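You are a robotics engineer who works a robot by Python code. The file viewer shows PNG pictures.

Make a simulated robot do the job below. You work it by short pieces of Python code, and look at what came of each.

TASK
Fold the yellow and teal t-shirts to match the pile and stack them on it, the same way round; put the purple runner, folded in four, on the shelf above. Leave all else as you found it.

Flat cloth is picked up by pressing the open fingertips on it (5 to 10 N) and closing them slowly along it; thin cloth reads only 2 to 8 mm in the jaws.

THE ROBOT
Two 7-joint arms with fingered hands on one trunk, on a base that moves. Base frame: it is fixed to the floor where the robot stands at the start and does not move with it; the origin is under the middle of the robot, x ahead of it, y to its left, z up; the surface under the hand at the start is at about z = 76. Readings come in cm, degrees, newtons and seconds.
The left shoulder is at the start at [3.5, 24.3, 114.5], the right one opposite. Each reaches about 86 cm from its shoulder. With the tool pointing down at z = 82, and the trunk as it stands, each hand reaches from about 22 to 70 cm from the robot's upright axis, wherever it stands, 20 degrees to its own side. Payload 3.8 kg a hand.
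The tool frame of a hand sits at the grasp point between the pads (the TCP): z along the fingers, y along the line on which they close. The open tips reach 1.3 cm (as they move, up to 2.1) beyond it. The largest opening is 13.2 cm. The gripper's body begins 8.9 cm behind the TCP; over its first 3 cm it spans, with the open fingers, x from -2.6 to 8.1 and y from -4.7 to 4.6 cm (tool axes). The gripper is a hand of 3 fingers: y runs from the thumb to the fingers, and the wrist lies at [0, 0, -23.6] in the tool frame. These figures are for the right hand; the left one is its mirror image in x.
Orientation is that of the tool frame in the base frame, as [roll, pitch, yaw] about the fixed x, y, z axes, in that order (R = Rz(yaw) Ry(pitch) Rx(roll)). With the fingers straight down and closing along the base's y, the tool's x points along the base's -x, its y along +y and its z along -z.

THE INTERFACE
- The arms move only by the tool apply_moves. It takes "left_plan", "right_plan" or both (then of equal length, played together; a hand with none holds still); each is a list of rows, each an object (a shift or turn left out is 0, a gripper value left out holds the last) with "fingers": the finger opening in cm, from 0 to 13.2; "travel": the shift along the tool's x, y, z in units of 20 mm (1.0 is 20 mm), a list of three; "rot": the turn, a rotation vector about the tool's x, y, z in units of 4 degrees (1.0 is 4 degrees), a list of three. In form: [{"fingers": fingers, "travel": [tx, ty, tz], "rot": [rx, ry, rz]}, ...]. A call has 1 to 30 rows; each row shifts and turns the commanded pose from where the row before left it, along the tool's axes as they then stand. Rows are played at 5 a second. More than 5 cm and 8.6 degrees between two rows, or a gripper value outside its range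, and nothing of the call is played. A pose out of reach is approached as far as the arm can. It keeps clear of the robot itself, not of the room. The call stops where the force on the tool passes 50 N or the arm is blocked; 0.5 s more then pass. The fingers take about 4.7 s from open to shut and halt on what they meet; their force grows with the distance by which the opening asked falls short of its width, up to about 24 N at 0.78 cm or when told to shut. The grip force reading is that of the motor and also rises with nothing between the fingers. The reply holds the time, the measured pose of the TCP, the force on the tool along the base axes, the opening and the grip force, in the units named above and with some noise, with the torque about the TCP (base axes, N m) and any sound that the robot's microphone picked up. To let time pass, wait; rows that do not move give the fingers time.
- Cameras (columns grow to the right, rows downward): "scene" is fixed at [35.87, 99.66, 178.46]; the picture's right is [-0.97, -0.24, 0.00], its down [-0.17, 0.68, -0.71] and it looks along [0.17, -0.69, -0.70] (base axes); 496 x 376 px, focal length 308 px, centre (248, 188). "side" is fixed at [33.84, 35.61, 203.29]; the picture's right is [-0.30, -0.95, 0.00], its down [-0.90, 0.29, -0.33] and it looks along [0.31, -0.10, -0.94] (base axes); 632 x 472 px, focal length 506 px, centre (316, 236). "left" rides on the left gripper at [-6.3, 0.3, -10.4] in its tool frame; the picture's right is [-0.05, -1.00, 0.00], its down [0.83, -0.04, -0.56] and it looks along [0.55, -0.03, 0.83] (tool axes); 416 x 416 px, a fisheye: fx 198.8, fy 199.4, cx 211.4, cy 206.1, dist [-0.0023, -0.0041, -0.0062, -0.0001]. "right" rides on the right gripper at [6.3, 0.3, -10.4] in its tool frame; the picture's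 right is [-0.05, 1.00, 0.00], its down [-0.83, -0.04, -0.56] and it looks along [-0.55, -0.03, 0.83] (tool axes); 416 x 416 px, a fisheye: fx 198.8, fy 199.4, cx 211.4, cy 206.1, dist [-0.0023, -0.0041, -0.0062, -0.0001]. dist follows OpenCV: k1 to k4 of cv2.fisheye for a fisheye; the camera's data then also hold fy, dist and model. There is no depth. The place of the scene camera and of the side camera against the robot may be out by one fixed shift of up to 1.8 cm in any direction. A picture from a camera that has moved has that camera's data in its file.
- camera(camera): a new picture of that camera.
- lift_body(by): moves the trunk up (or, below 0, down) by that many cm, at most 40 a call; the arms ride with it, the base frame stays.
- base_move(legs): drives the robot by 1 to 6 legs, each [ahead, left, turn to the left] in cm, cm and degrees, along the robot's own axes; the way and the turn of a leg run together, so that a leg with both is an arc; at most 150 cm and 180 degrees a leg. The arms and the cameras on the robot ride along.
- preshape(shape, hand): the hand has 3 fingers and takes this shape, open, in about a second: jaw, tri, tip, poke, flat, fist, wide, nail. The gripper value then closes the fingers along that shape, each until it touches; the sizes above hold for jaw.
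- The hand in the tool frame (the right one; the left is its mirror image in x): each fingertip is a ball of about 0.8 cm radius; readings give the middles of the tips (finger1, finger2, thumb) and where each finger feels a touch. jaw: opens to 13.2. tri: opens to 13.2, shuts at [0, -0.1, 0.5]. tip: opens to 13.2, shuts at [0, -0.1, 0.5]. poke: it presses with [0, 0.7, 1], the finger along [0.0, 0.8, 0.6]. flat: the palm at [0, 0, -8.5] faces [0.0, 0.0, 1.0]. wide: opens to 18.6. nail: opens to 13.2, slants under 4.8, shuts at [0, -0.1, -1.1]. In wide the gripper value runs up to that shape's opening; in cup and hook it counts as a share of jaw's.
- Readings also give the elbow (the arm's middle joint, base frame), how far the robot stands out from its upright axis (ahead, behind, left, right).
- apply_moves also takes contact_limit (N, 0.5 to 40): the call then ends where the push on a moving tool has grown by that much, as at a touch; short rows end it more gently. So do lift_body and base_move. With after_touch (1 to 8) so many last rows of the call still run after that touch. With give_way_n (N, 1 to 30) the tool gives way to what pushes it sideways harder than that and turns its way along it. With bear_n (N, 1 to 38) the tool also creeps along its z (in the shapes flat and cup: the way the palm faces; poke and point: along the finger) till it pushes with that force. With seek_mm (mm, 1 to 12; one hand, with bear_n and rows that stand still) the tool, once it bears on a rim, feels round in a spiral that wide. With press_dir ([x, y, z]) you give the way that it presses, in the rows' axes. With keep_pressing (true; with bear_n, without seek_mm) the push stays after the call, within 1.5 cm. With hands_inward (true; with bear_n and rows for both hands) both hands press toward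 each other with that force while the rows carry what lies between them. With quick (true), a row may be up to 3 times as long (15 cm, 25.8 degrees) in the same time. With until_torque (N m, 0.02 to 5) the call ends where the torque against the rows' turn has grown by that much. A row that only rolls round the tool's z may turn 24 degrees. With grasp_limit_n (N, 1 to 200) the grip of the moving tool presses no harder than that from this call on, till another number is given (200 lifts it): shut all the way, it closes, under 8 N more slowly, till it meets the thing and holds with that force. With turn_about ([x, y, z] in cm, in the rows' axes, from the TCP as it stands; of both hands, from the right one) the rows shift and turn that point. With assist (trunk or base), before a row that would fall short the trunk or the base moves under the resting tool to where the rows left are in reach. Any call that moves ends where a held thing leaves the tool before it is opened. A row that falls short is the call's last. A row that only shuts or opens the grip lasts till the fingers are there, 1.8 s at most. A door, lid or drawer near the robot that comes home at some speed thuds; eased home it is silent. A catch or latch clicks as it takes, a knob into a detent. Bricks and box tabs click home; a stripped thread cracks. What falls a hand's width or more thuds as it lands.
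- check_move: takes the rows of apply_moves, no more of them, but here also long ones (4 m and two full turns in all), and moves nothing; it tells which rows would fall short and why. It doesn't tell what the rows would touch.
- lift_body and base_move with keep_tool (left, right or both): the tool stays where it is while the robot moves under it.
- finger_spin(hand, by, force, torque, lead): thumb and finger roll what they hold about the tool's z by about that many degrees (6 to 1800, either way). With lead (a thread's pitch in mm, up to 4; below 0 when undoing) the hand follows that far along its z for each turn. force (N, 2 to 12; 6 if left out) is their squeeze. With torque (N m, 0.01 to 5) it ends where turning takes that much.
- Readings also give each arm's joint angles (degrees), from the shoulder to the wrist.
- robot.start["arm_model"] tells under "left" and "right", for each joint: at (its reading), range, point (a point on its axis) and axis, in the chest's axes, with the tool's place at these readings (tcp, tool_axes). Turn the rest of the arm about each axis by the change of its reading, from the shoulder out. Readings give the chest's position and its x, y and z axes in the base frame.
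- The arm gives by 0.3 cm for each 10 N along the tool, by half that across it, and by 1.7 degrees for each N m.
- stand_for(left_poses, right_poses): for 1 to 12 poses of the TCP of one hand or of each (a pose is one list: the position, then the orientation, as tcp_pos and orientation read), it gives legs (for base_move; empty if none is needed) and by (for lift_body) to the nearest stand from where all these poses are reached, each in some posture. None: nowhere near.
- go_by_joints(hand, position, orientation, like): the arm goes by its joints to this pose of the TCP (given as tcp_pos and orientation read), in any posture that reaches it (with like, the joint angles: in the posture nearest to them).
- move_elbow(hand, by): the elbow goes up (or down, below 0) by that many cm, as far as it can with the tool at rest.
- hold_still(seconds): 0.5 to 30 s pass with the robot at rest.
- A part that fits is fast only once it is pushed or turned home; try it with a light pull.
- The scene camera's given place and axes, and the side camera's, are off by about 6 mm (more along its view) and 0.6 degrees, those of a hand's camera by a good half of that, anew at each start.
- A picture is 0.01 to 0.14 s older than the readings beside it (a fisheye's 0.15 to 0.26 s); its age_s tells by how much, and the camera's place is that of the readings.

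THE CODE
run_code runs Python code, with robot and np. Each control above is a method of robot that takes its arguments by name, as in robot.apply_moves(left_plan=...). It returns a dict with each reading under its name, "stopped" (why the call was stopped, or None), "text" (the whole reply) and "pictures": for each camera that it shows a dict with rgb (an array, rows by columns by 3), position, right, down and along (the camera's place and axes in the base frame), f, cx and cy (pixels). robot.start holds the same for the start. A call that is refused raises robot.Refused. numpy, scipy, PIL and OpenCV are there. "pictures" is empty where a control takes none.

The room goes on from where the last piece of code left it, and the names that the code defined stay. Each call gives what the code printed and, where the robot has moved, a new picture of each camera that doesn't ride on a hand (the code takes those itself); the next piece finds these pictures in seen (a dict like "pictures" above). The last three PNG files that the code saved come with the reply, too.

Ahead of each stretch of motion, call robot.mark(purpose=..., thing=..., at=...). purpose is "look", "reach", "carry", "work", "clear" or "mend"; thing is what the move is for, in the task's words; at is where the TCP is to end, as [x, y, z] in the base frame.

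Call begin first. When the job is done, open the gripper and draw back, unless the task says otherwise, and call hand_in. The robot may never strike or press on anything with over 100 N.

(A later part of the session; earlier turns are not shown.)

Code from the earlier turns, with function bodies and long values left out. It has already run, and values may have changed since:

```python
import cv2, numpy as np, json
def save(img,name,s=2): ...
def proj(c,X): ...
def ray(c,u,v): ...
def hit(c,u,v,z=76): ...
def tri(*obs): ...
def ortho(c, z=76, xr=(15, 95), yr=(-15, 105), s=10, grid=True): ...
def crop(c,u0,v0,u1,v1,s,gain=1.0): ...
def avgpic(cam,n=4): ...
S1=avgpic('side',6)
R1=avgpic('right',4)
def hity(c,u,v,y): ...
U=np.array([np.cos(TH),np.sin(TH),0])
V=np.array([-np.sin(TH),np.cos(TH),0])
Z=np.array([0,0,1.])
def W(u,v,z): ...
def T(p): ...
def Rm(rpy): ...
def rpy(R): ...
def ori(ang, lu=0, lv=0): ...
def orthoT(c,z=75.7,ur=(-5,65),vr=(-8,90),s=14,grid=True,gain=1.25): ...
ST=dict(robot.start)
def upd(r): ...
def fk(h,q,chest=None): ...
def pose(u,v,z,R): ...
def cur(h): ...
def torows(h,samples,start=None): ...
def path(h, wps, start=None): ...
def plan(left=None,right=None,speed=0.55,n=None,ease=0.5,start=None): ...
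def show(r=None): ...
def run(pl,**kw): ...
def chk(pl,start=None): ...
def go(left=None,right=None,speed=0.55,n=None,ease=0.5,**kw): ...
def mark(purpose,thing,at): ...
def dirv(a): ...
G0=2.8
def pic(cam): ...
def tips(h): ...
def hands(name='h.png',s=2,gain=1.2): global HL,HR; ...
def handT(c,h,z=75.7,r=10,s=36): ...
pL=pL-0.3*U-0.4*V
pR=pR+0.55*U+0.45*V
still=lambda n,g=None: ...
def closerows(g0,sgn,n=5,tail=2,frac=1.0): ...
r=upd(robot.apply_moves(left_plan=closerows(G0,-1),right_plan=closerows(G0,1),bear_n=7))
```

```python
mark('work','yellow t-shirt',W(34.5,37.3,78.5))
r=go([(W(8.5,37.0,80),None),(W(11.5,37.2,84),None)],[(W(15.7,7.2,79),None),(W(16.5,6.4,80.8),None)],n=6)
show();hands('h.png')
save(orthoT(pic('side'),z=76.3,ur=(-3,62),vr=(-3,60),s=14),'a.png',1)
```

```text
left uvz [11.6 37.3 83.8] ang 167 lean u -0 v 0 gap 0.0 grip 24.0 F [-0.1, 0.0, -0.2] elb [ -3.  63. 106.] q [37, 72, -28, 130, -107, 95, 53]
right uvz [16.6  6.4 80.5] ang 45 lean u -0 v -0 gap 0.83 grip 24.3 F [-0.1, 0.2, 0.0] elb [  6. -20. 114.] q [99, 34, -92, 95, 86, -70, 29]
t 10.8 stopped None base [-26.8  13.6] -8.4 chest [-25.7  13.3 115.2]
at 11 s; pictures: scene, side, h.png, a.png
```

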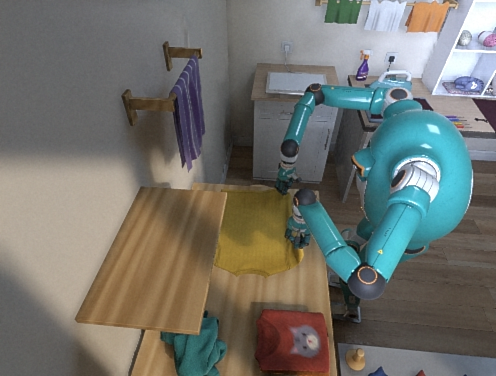

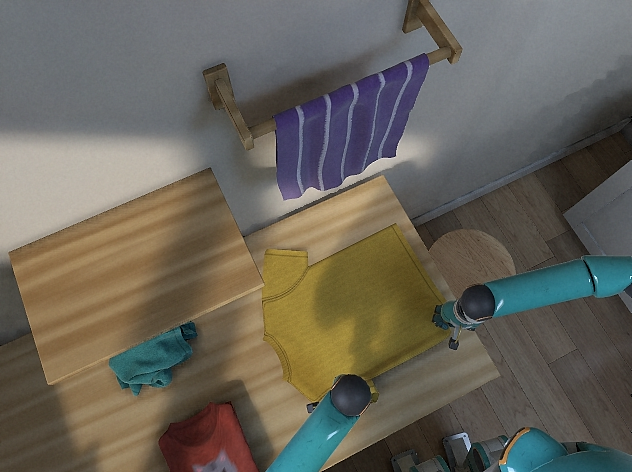

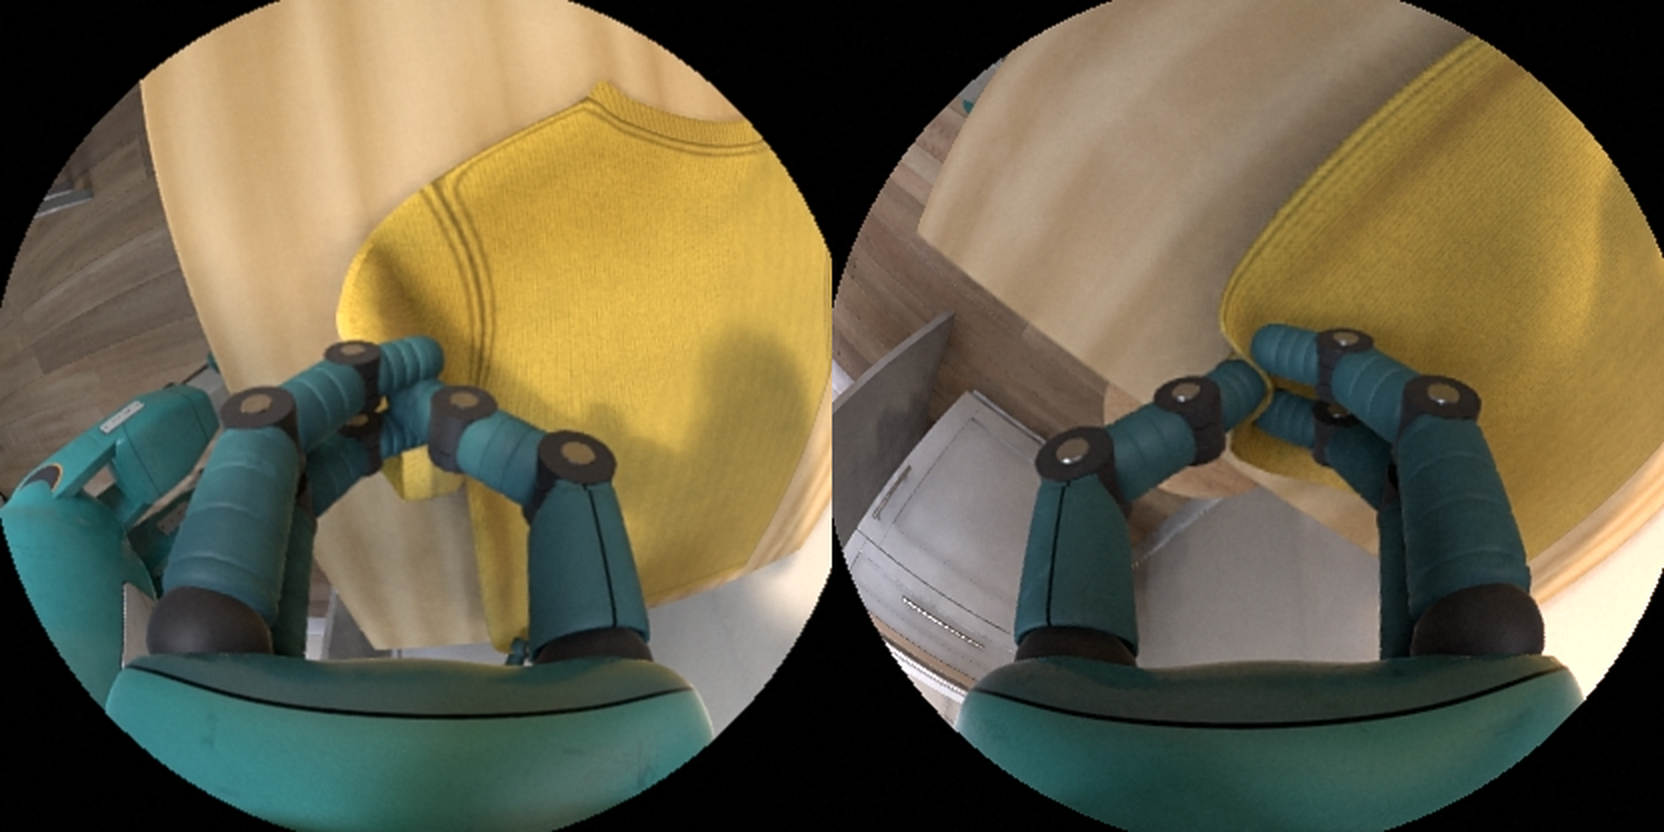

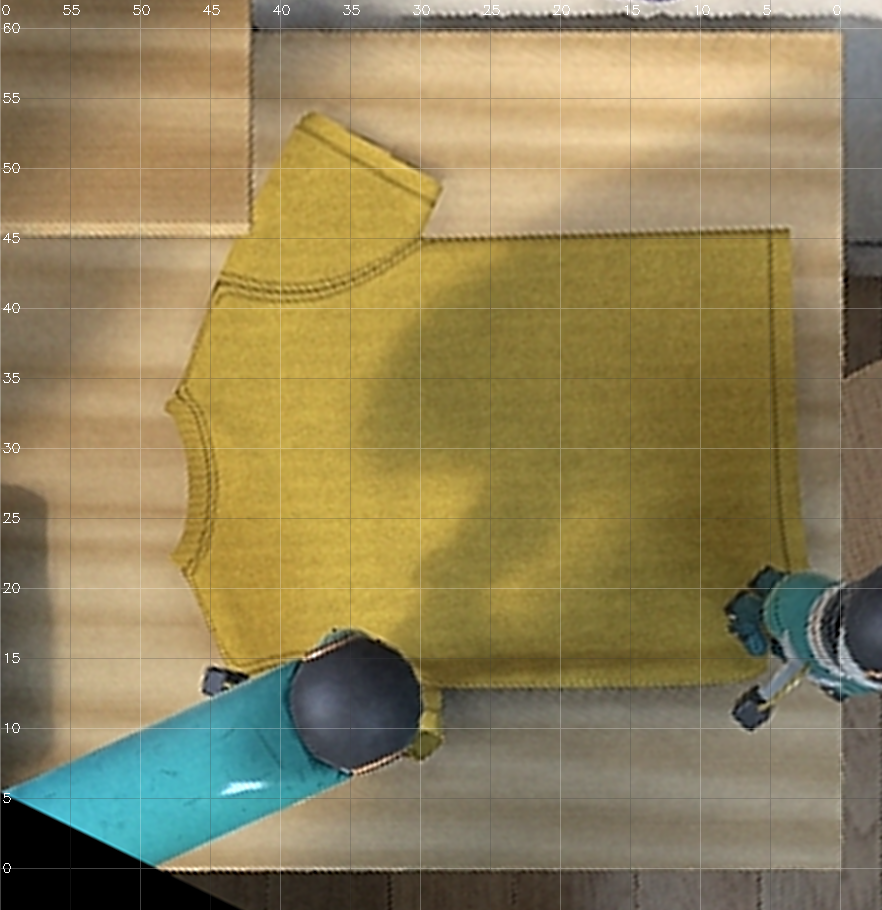

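```python
c=avgpic('scene',4)
save(crop(c,240,160,340,290,9,1.5),'a.png',1)
save(crop(HL,130,100,290,290,6,1.0),'b.png',1)
print(proj(c,cur('left')[0]),ST['left_fingertips'])
```

```text
[297.7040195 242.1593306] [[-1.15, 0.05, 0.23], [1.11, 0.02, 0.23], [-0.03, 0.21, -0.13]]
at 11 s; pictures: a.png, b.png
```

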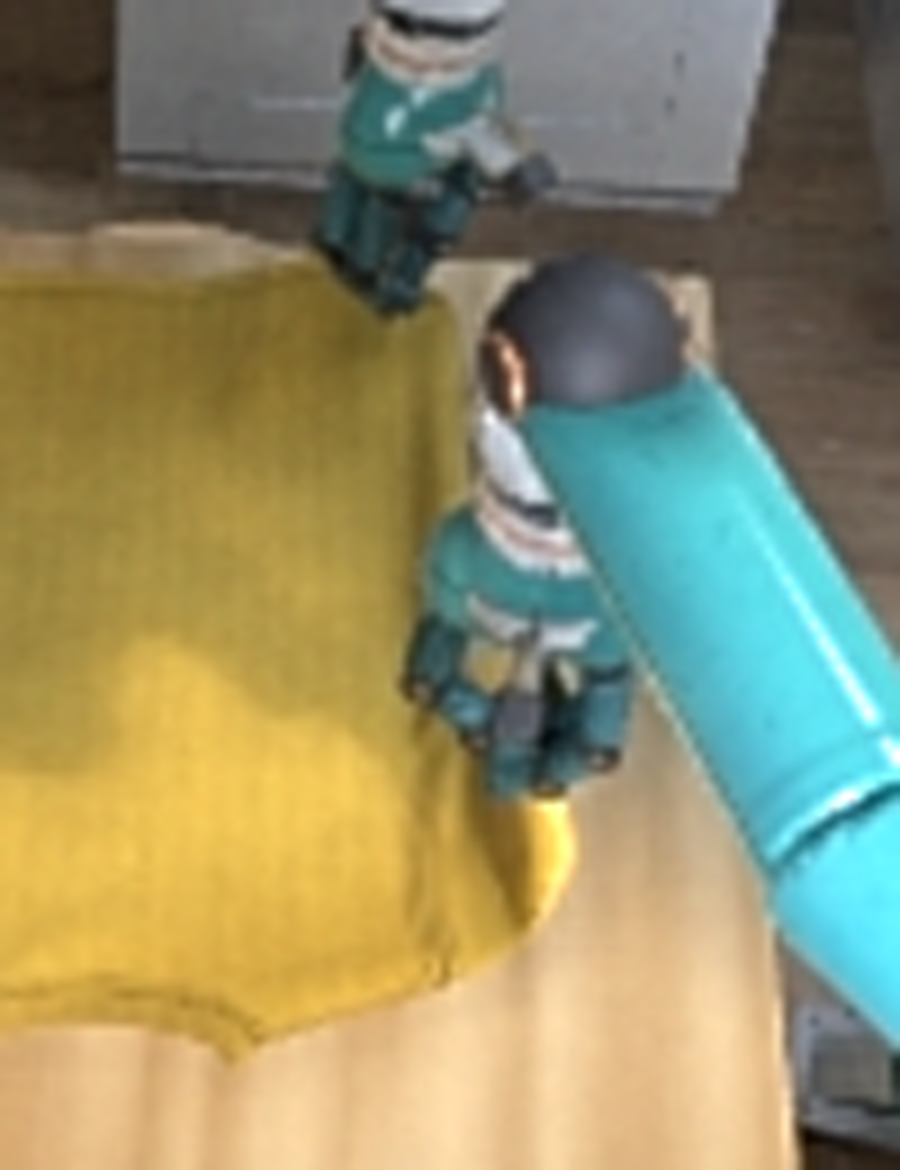

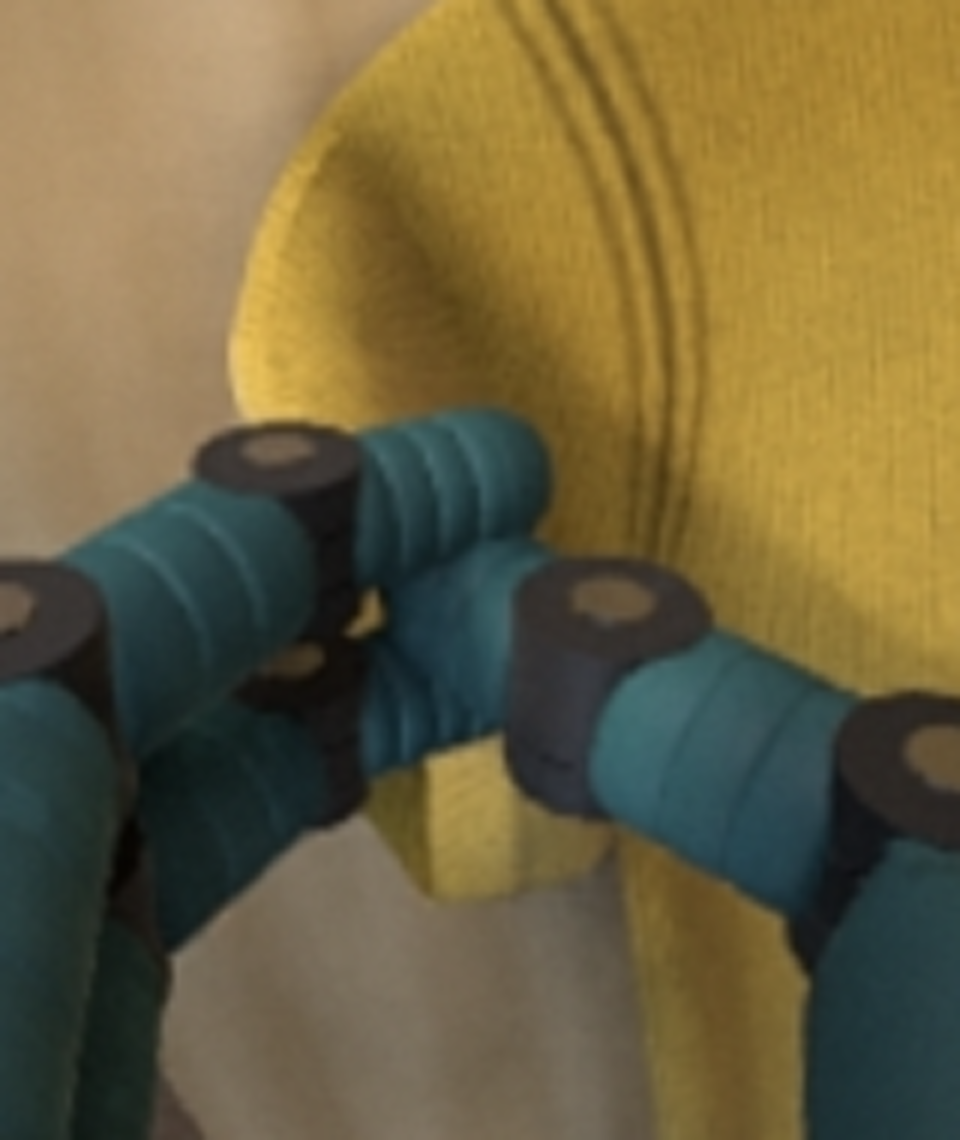

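```python
mark('work','yellow t-shirt',W(33.3,37.0,78.5))
r=go([(W(18,37.0,87.3),None),(W(24.5,37.0,86.5),None)],[(W(19.5,6.0,81.6),None),(W(22.3,5.8,81.3),None)],n=8,ease=0.3)
show();hands('h.png')
save(orthoT(pic('side'),z=76.3,ur=(-3,62),vr=(-3,60),s=14),'a.png',1)
save(crop(pic('scene'),210,160,340,290,8,1.5),'b.png',1)
```

```text
left uvz [24.6 37.  86.3] ang 167 lean u -0 v 0 gap 0.0 grip 24.4 F [0.0, -0.2, 0.2] elb [  4.  58. 106.] q [56, 64, -33, 103, -106, 100, 38]
right uvz [22.3  5.7 81.3] ang 45 lean u 0 v -0 gap 0.83 grip 23.9 F [-0.1, 0.3, 0.1] elb [  7. -18. 114.] q [99, 31, -89, 81, 90, -73, 18]
t 12.9 stopped None base [-26.8  13.6] -8.4 chest [-25.7  13.3 115.2]
at 14 s; pictures: scene, side, h.png, a.png, b.png
```

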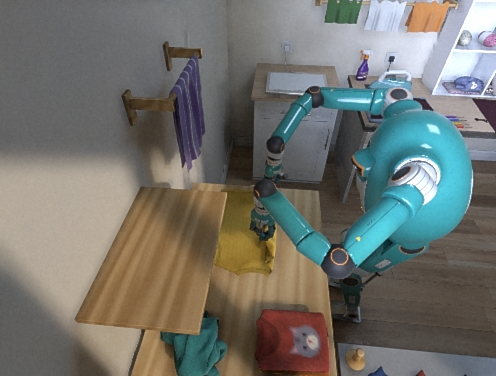

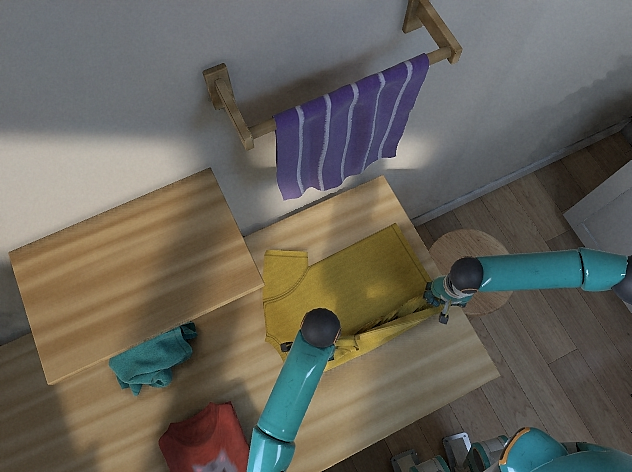

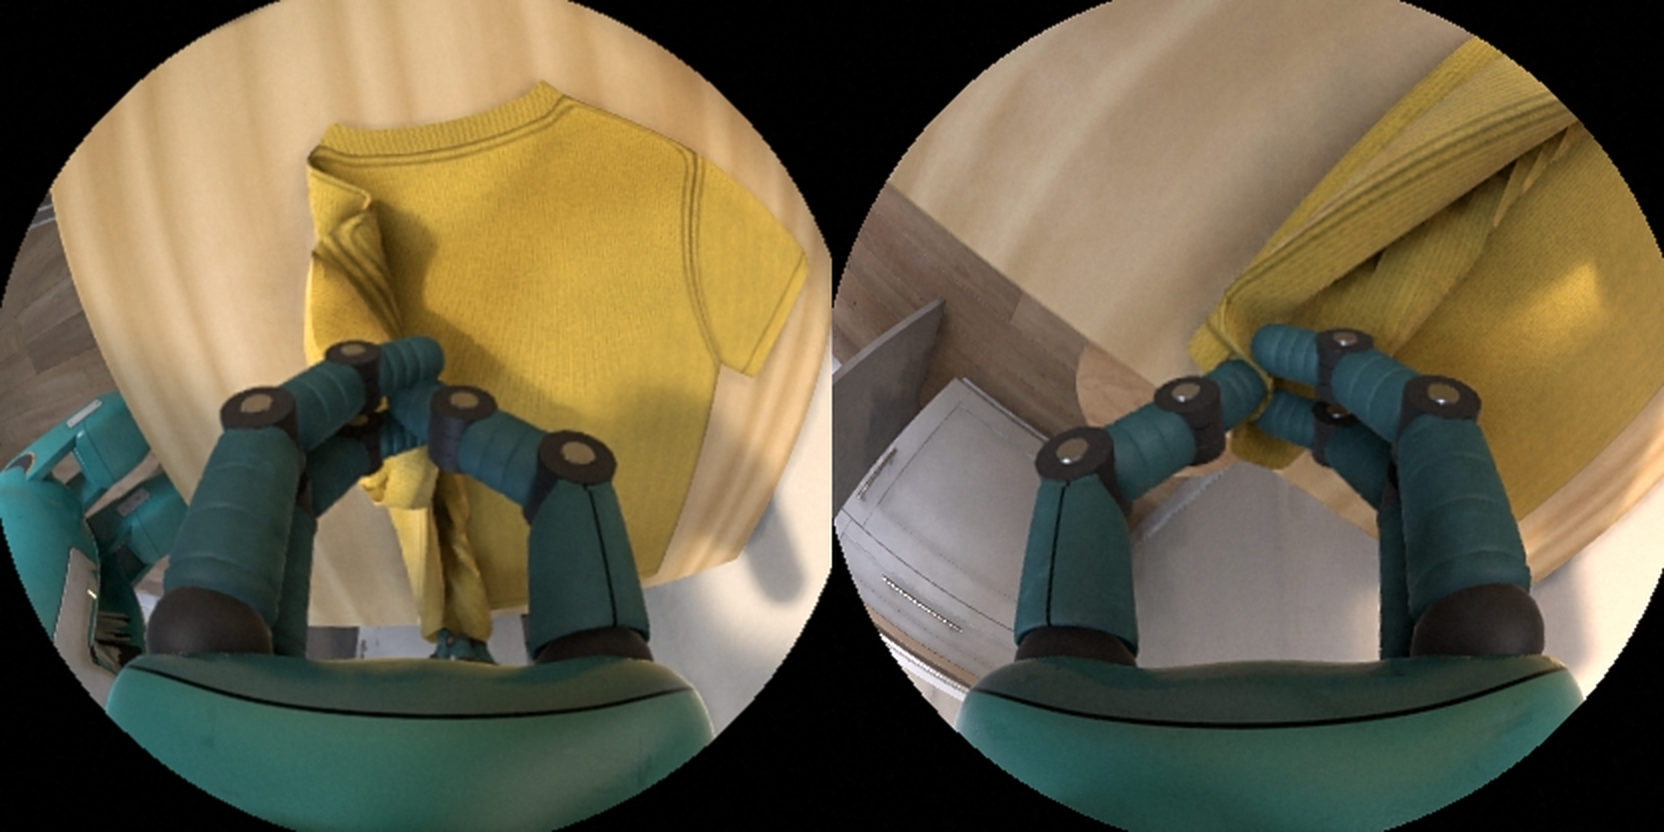

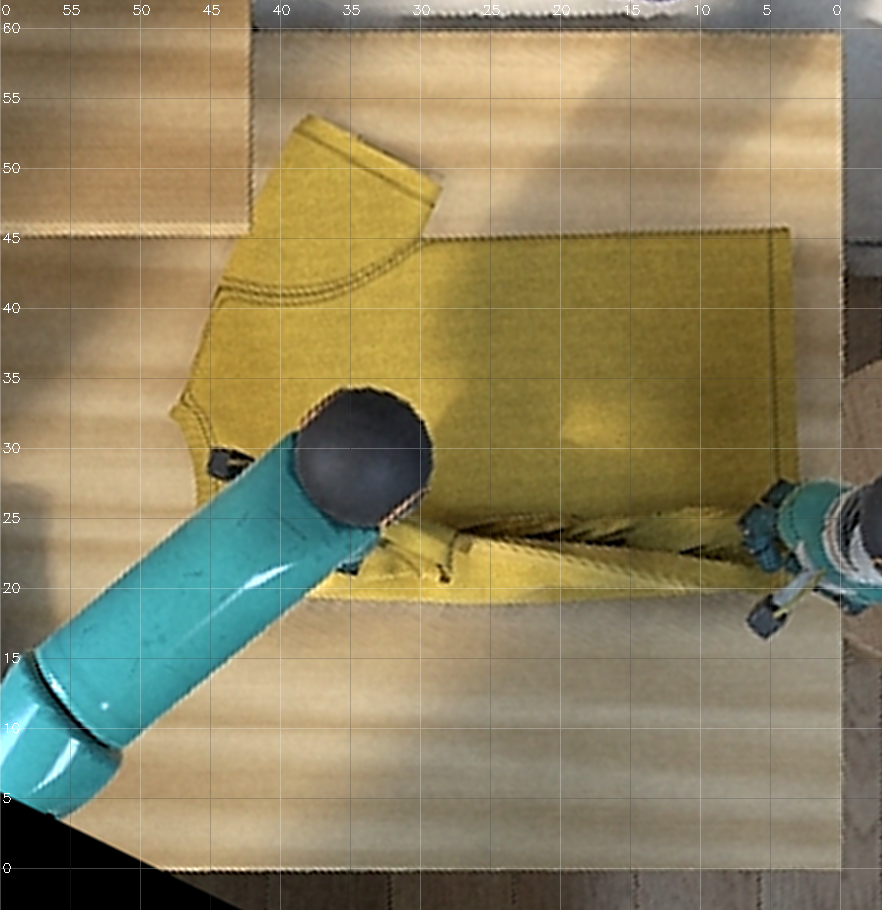

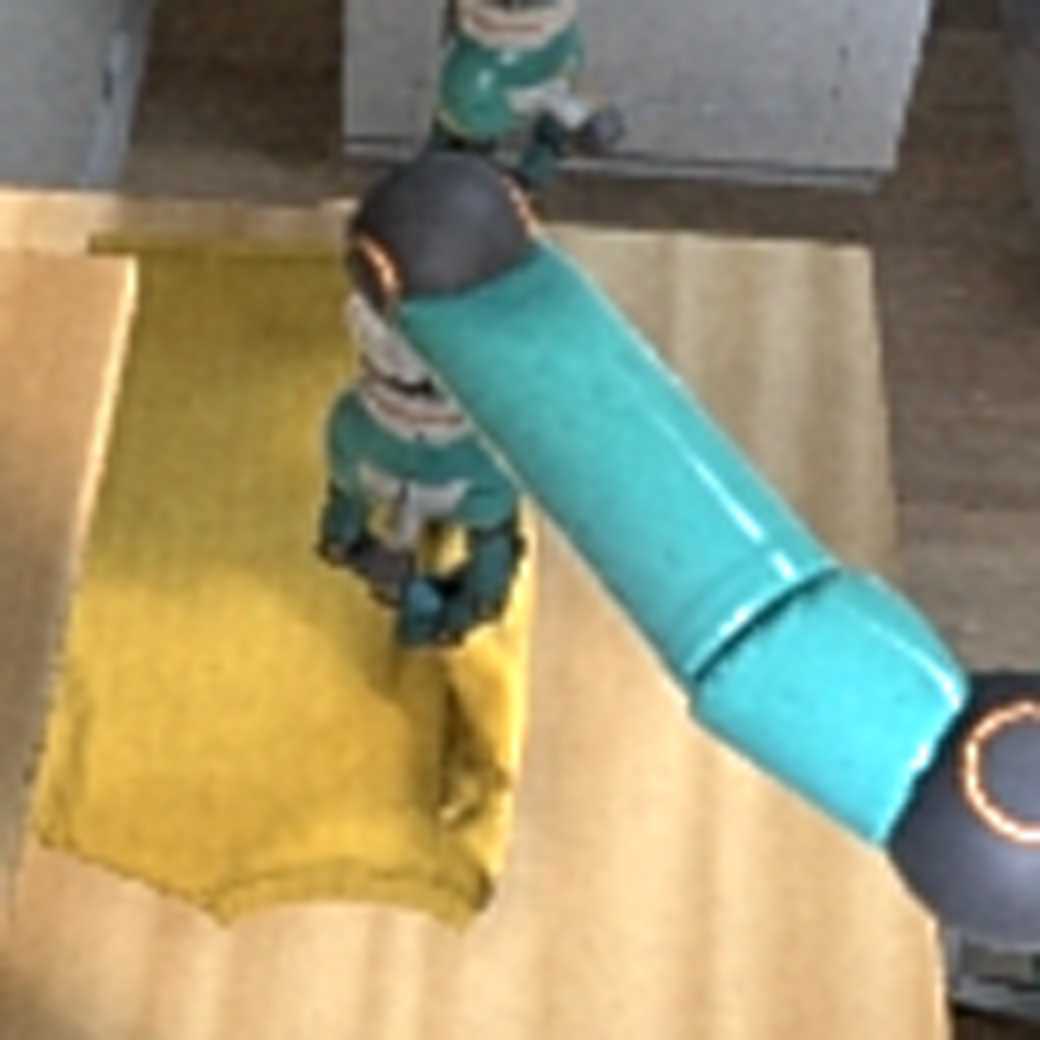

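```python
r=go([(W(29.5,37.0,82.3),None),(W(32.3,37.0,78.8),None)],[(W(25,5.6,80.2),None),(W(26.5,5.4,78.7),None)],n=7)
show();hands('h.png')
save(orthoT(pic('side'),z=76.3,ur=(5,58),vr=(-3,58),s=14),'a.png',1)
save(np.hstack([orthoT(HL,z=76.5,ur=(10,45),vr=(20,55),s=20),orthoT(HR,z=76.5,ur=(10,45),vr=(-3,32),s=20)]),'b.png',1)
```

```text
left uvz [32.2 36.9 78.8] ang 167 lean u -0 v 0 gap 0.0 grip 23.5 F [-0.3, -0.2, 0.3] elb [  7.  53. 103.] q [61, 53, -40, 78, -114, 91, 24]
right uvz [26.5  5.5 78.7] ang 45 lean u 0 v -0 gap 0.83 grip 24.0 F [-0.4, 0.2, 0.5] elb [  7. -15. 112.] q [98, 25, -90, 66, 92, -71, 8]
t 15.4 stopped None base [-26.8  13.6] -8.4 chest [-25.6  13.3 115.1]
at 16 s; pictures: scene, side, h.png, a.png, b.png
```

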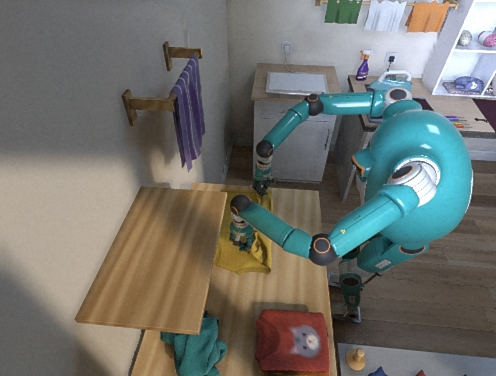

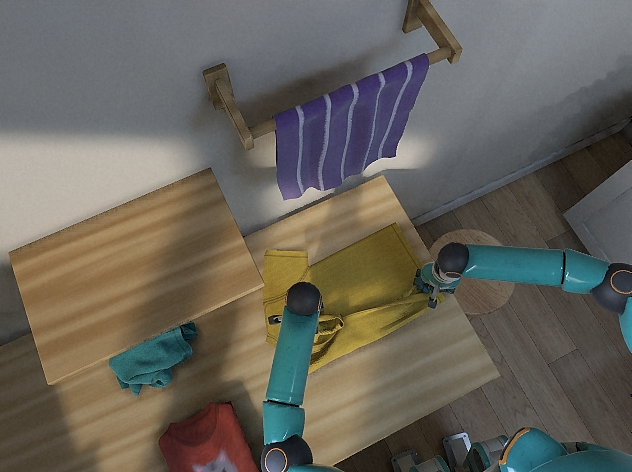

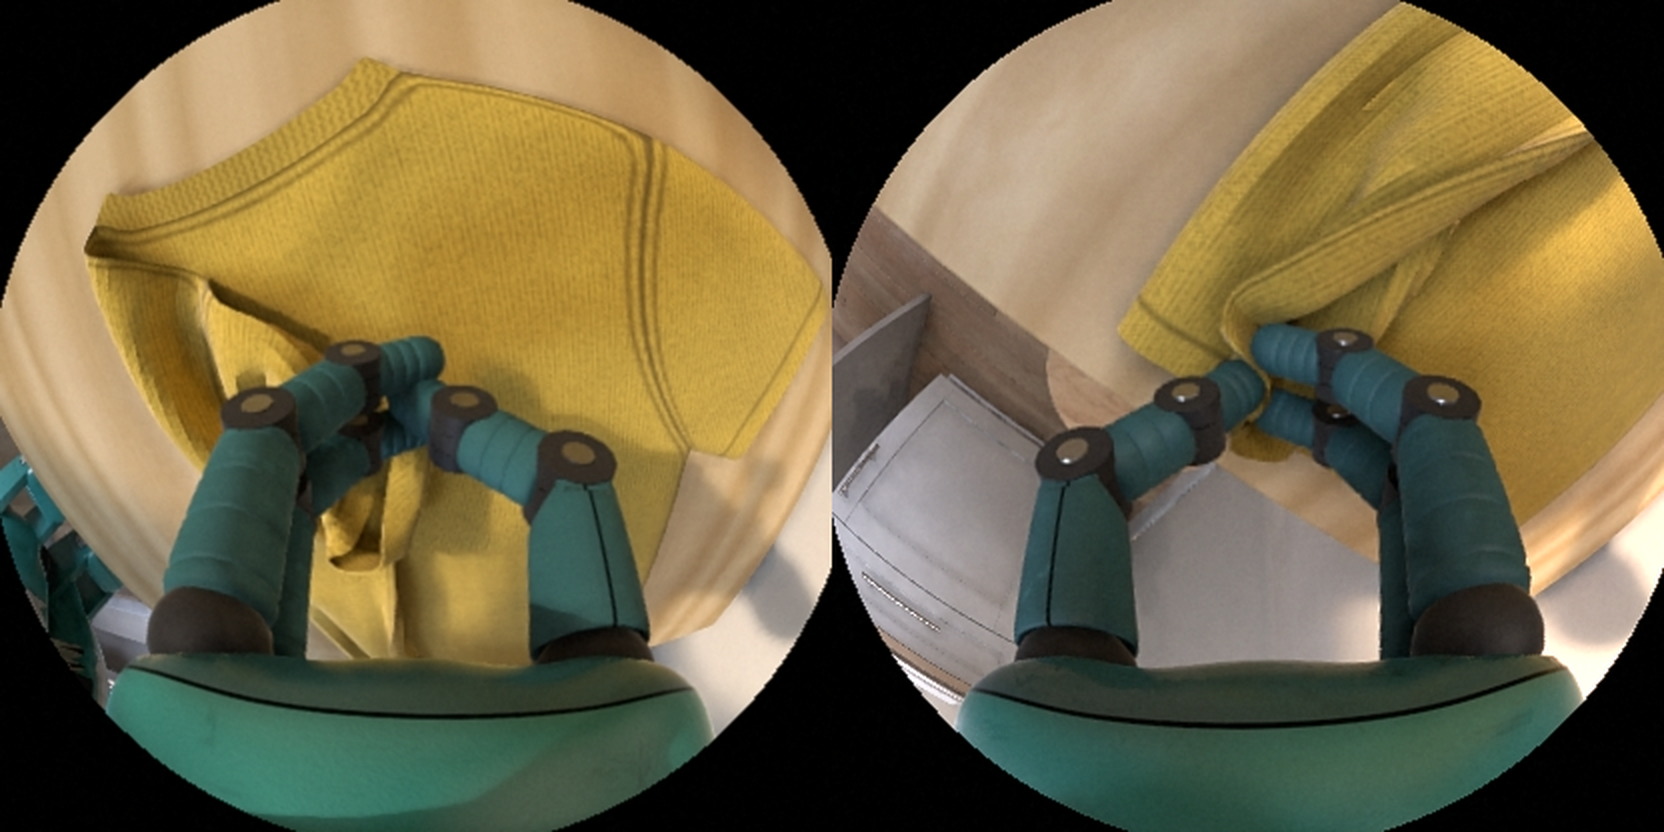

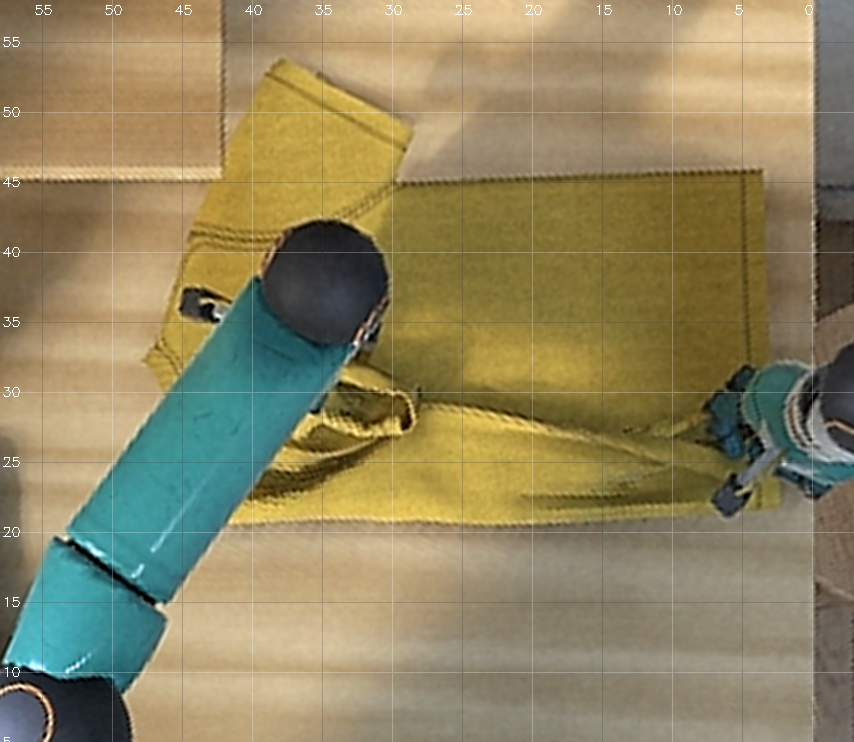

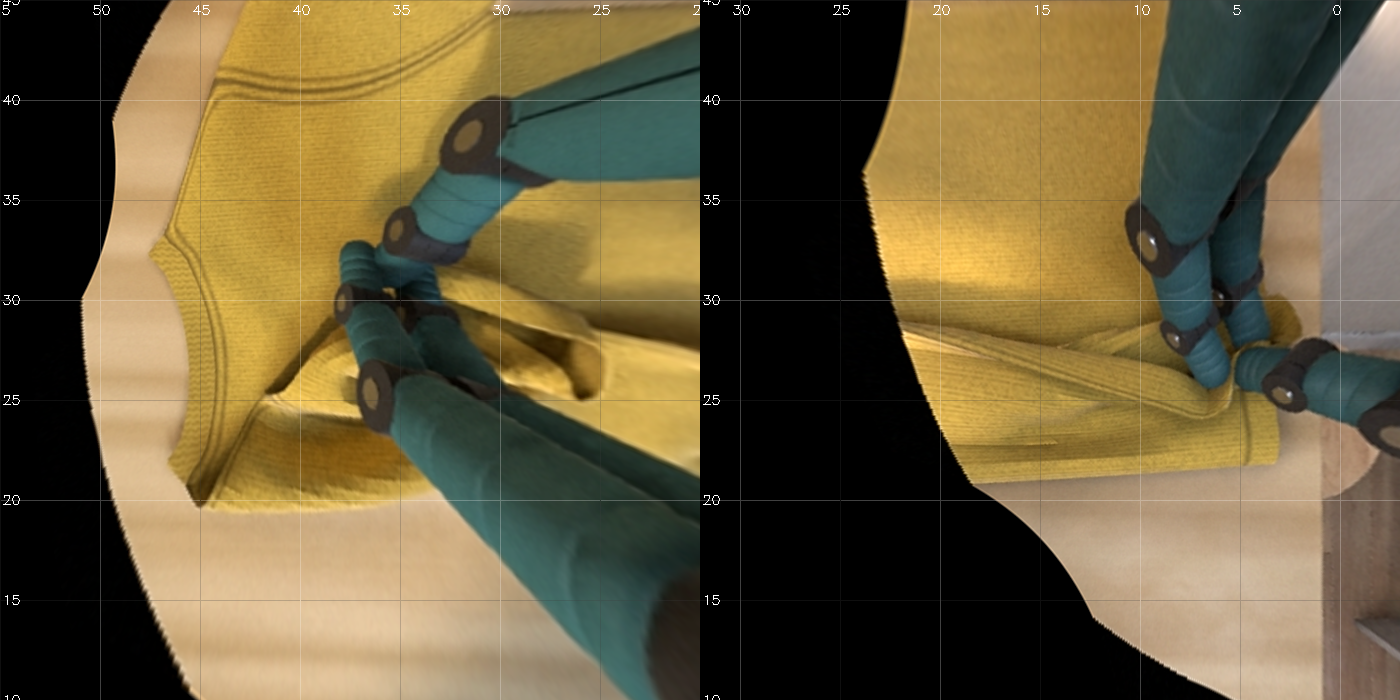

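```python
mark('clear','yellow t-shirt',W(37,36,86))
r=go([(W(32.8,37,79.0),None,3.2)],[(W(27.0,5.5,78.9),None,3.2)],n=2)
r=upd(robot.apply_moves(left_plan=still(1,3.2),right_plan=still(1,3.2)))
r=go([(W(34.5,37,81),None,3.2),(W(34.5,36,85),ori(185,-12,0),G0)],[(W(29.5,5.8,80.5),None,3.2),(W(29.5,5.5,85),ori(120,-8,0),G0)],n=14)
show();hands('h.png')
save(orthoT(pic('side'),z=76.3,ur=(5,58),vr=(-3,58),s=14),'a.png',1)
print(tri((R1,167.5,46),(S1,490,439)),tri((R1,222.5,42),(S1,428,458)))
```

```text
left uvz [34.5 36.  85. ] ang -175 lean u -12 v -0 gap 2.92 grip 0.0 F [0.1, 0.2, 0.1] elb [  6.  54. 104.] q [61, 57, -36, 89, -119, 91, 48]
right uvz [29.5  5.5 85. ] ang 120 lean u -8 v -0 gap 2.84 grip 0.1 F [0.0, -0.1, 0.1] elb [  7. -17. 116.] q [103, 29, -88, 71, 88, -71, -63]
t 20.1 stopped None base [-26.8  13.6] -8.4 chest [-25.6  13.3 115.1]
(array([ 10.7, -11.6,  40.7]), [0.03, 0.03]) (array([12.6,  9.4, 48.3]), [0.11, 0.11])
at 20 s; pictures: scene, side, h.png, a.png
```

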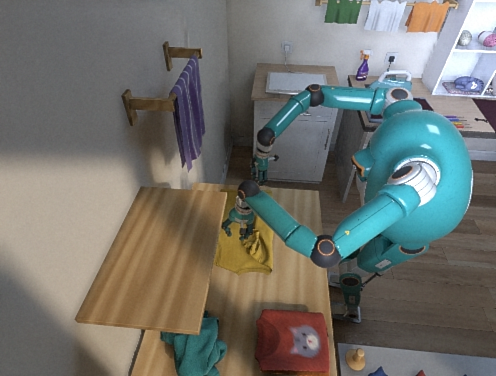

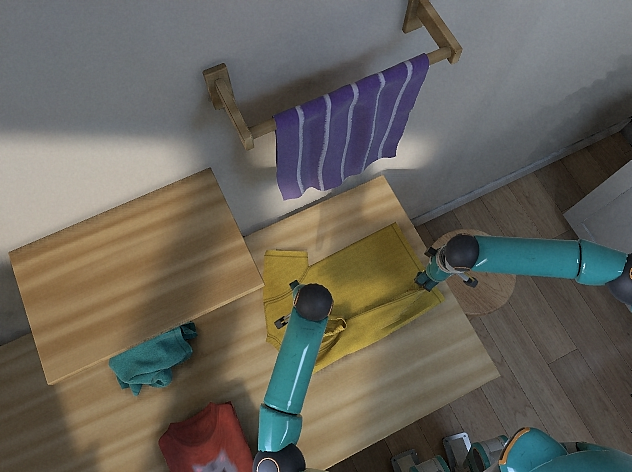

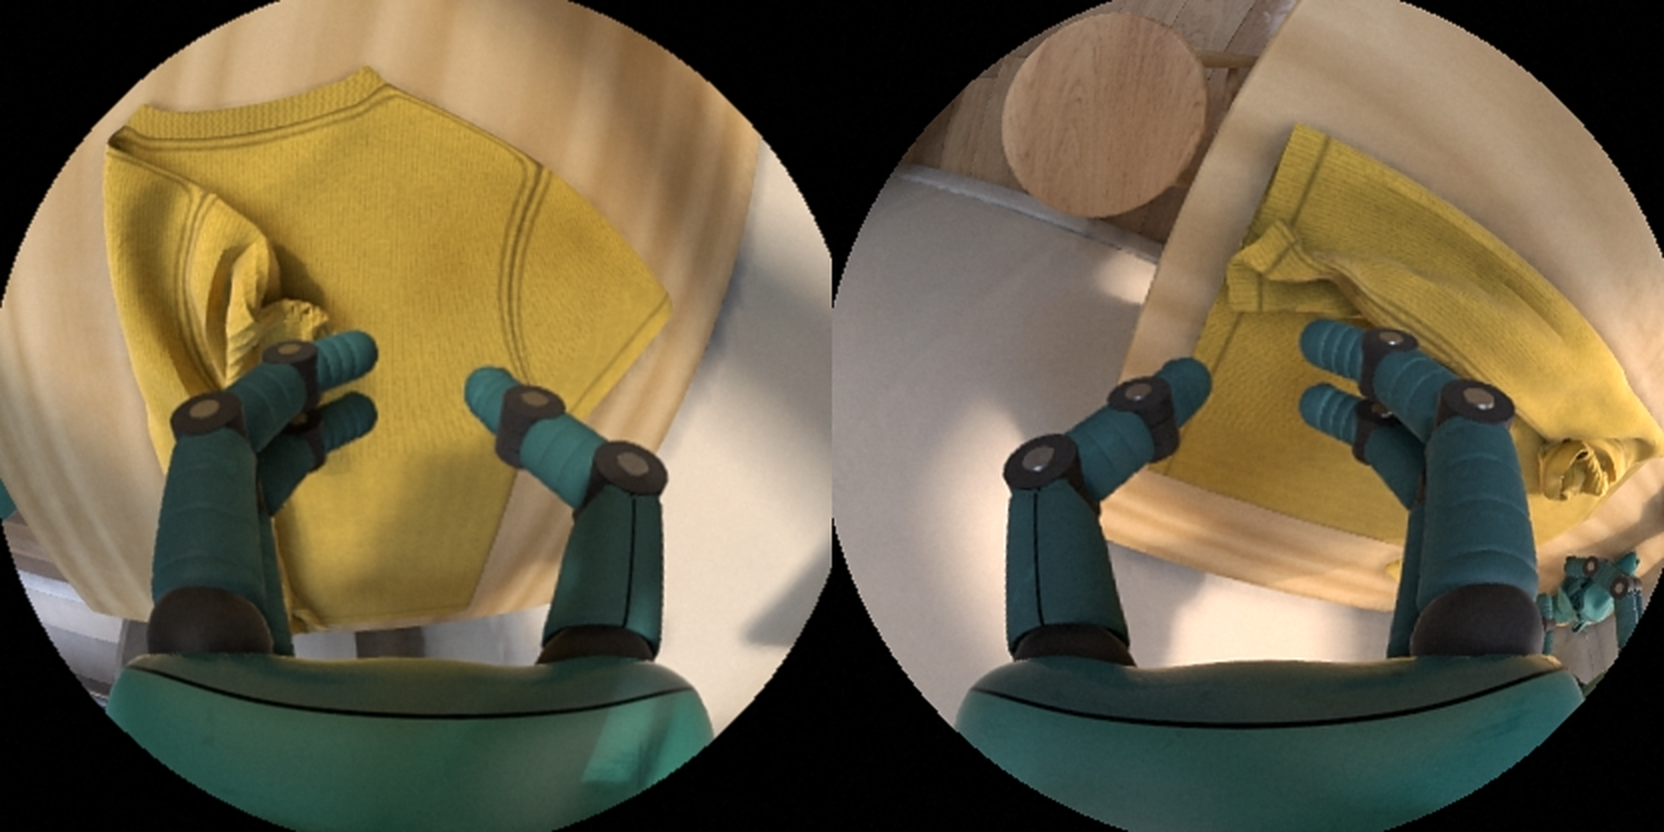

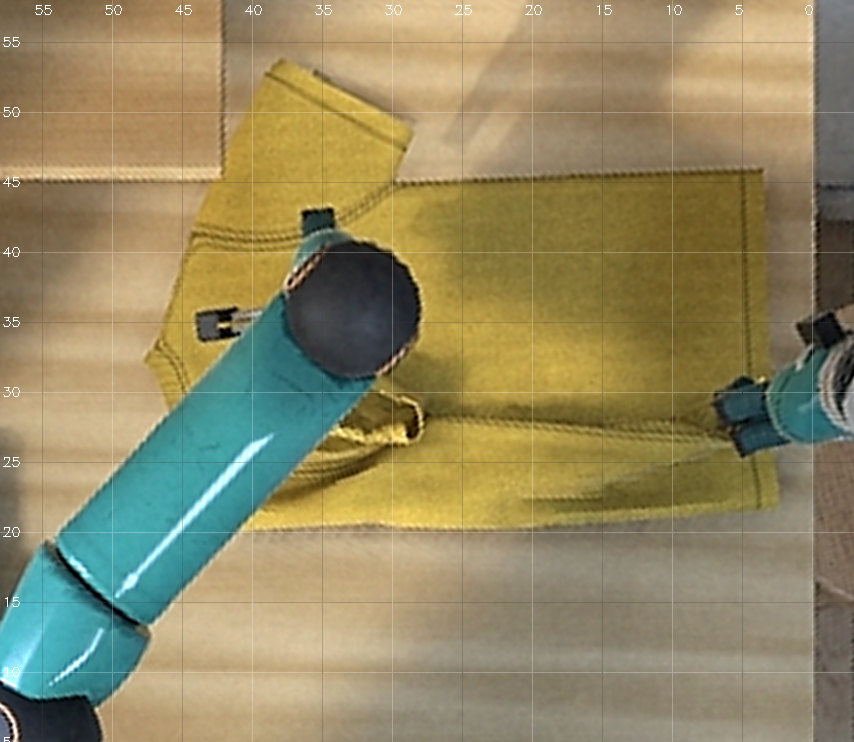

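```python
HL=avgpic('left',3);HR=avgpic('right',3);c=avgpic('scene',4);s=avgpic('side',4)
save(np.hstack([orthoT(HL,z=77,ur=(15,40),vr=(24,50),s=30),orthoT(HR,z=77,ur=(15,40),vr=(0,26),s=30)]),'a.png',1)
save(np.hstack([crop(HR,330,180,416,280,8,1.2),crop(c,215,190,295,290,8,1.4)]),'b.png',1)
save(crop(s,280,280,380,380,8,1.4),'c.png',1)
```

```text
at 20 s; pictures: a.png, b.png, c.png
```

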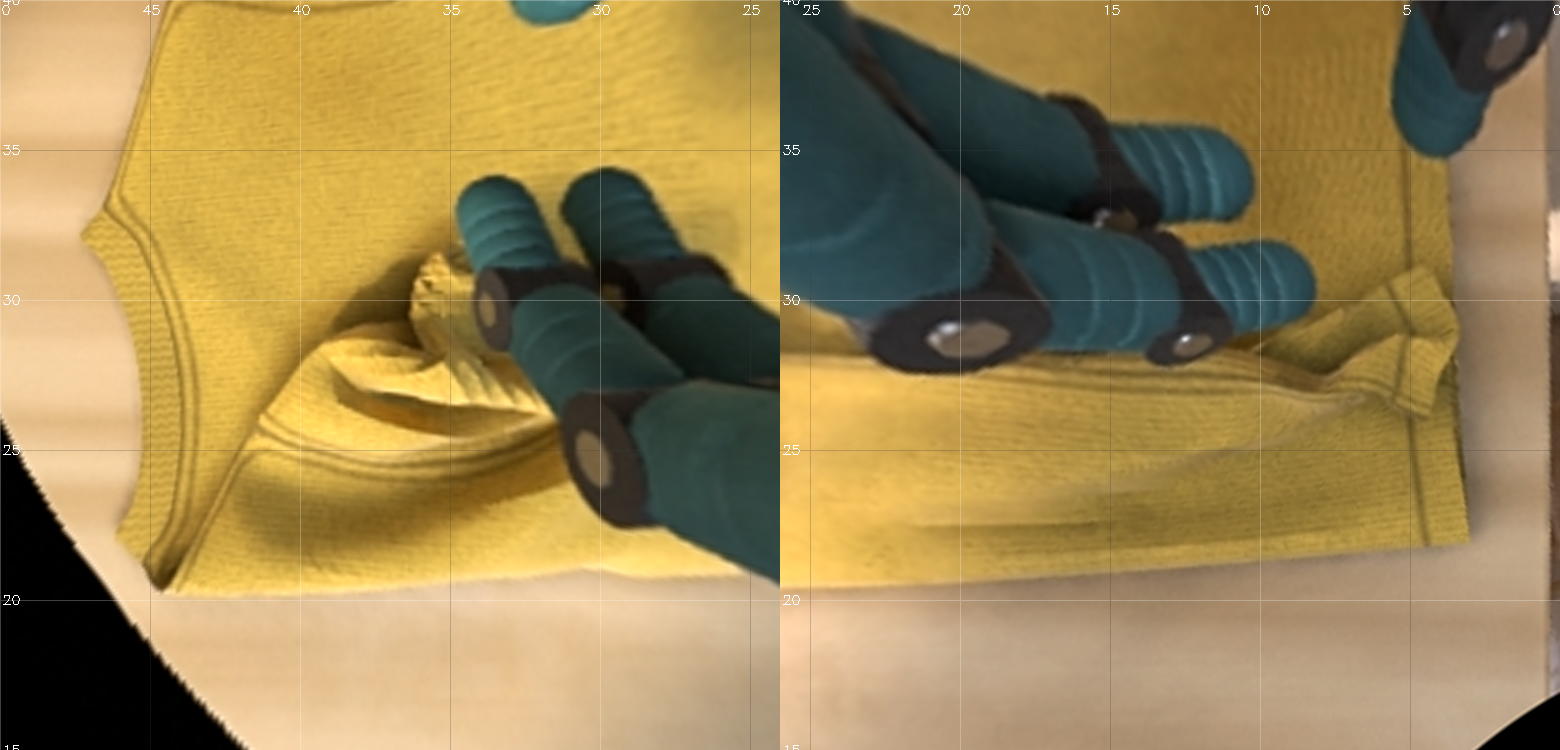

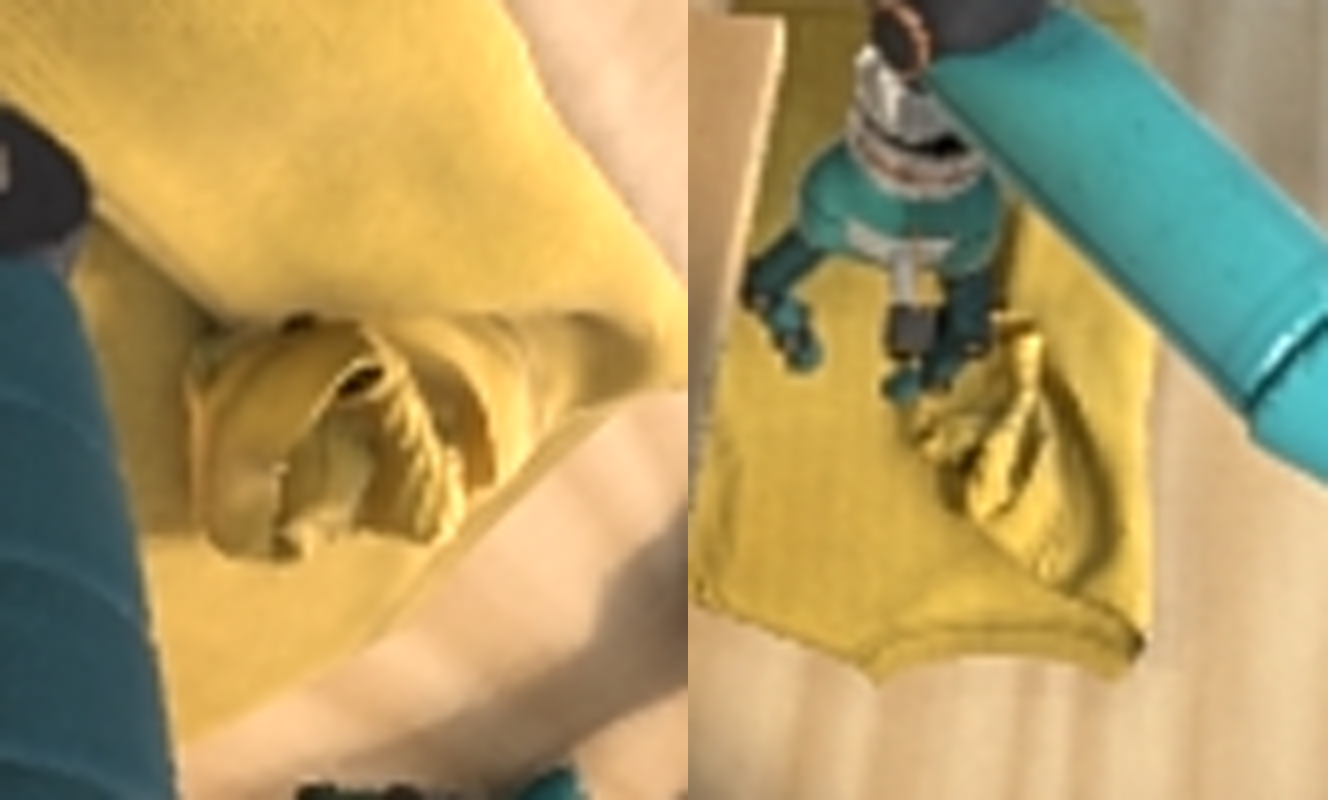

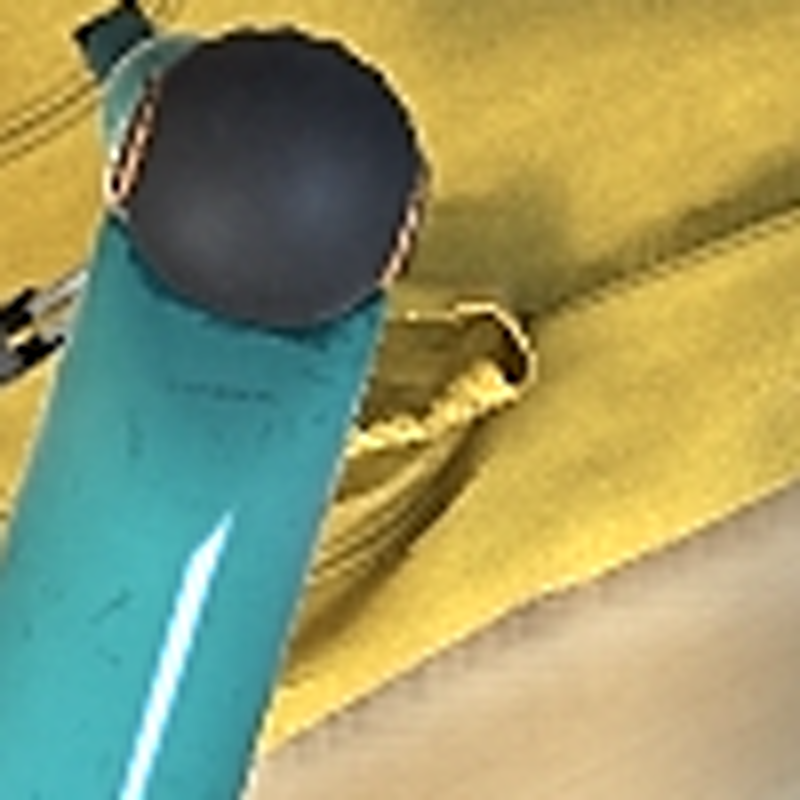

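```python
mark('work','yellow t-shirt',W(37,33.5,80))
r=go([(W(24,33.5,82.5),ori(180,0,0),1.2),(W(22.5,33.5,79.2),None,1.2),(W(26,33.5,78.5),None,1.2)],
     [(W(24.5,6.0,82.5),ori(135,0,0),1.2),(W(23,5.8,79.2),None,1.2),(W(25,5.6,78.4),None,1.2)],n=11,ease=0.3)
r=go([(W(35,33.5,78.4),ori(180,-6,0),1.2),(W(37,34,81.5),ori(185,-12,0),1.2)],[(W(32,5.6,78.3),ori(135,-6,0),1.2),(W(33.5,5.6,81.5),ori(135,-10,0),1.2)],n=14,ease=0.3)
show();hands('h.png')
s=pic('side');save(orthoT(s,z=76.3,ur=(5,58),vr=(-3,58),s=14),'a.png',1)
save(np.hstack([orthoT(HL,z=77,ur=(15,40),vr=(24,50),s=30),orthoT(HR,z=77,ur=(15,40),vr=(0,26),s=30)]),'b.png',1)
```

```text
left uvz [37.  33.9 81.5] ang -175 lean u -12 v -0 gap 1.22 grip 0.0 F [-0.1, 0.1, -0.3] elb [  8.  51. 103.] q [64, 51, -39, 80, -122, 86, 46]
right uvz [33.5  5.6 81.4] ang 134 lean u -10 v 0 gap 1.3 grip 0.0 F [-0.2, 0.0, 0.4] elb [  7. -13. 113.] q [100, 21, -89, 55, 88, -67, -86]
t 25.9 stopped None base [-26.8  13.6] -8.4 chest [-25.6  13.3 115.1]
at 26 s; pictures: scene, side, h.png, a.png, b.png
```

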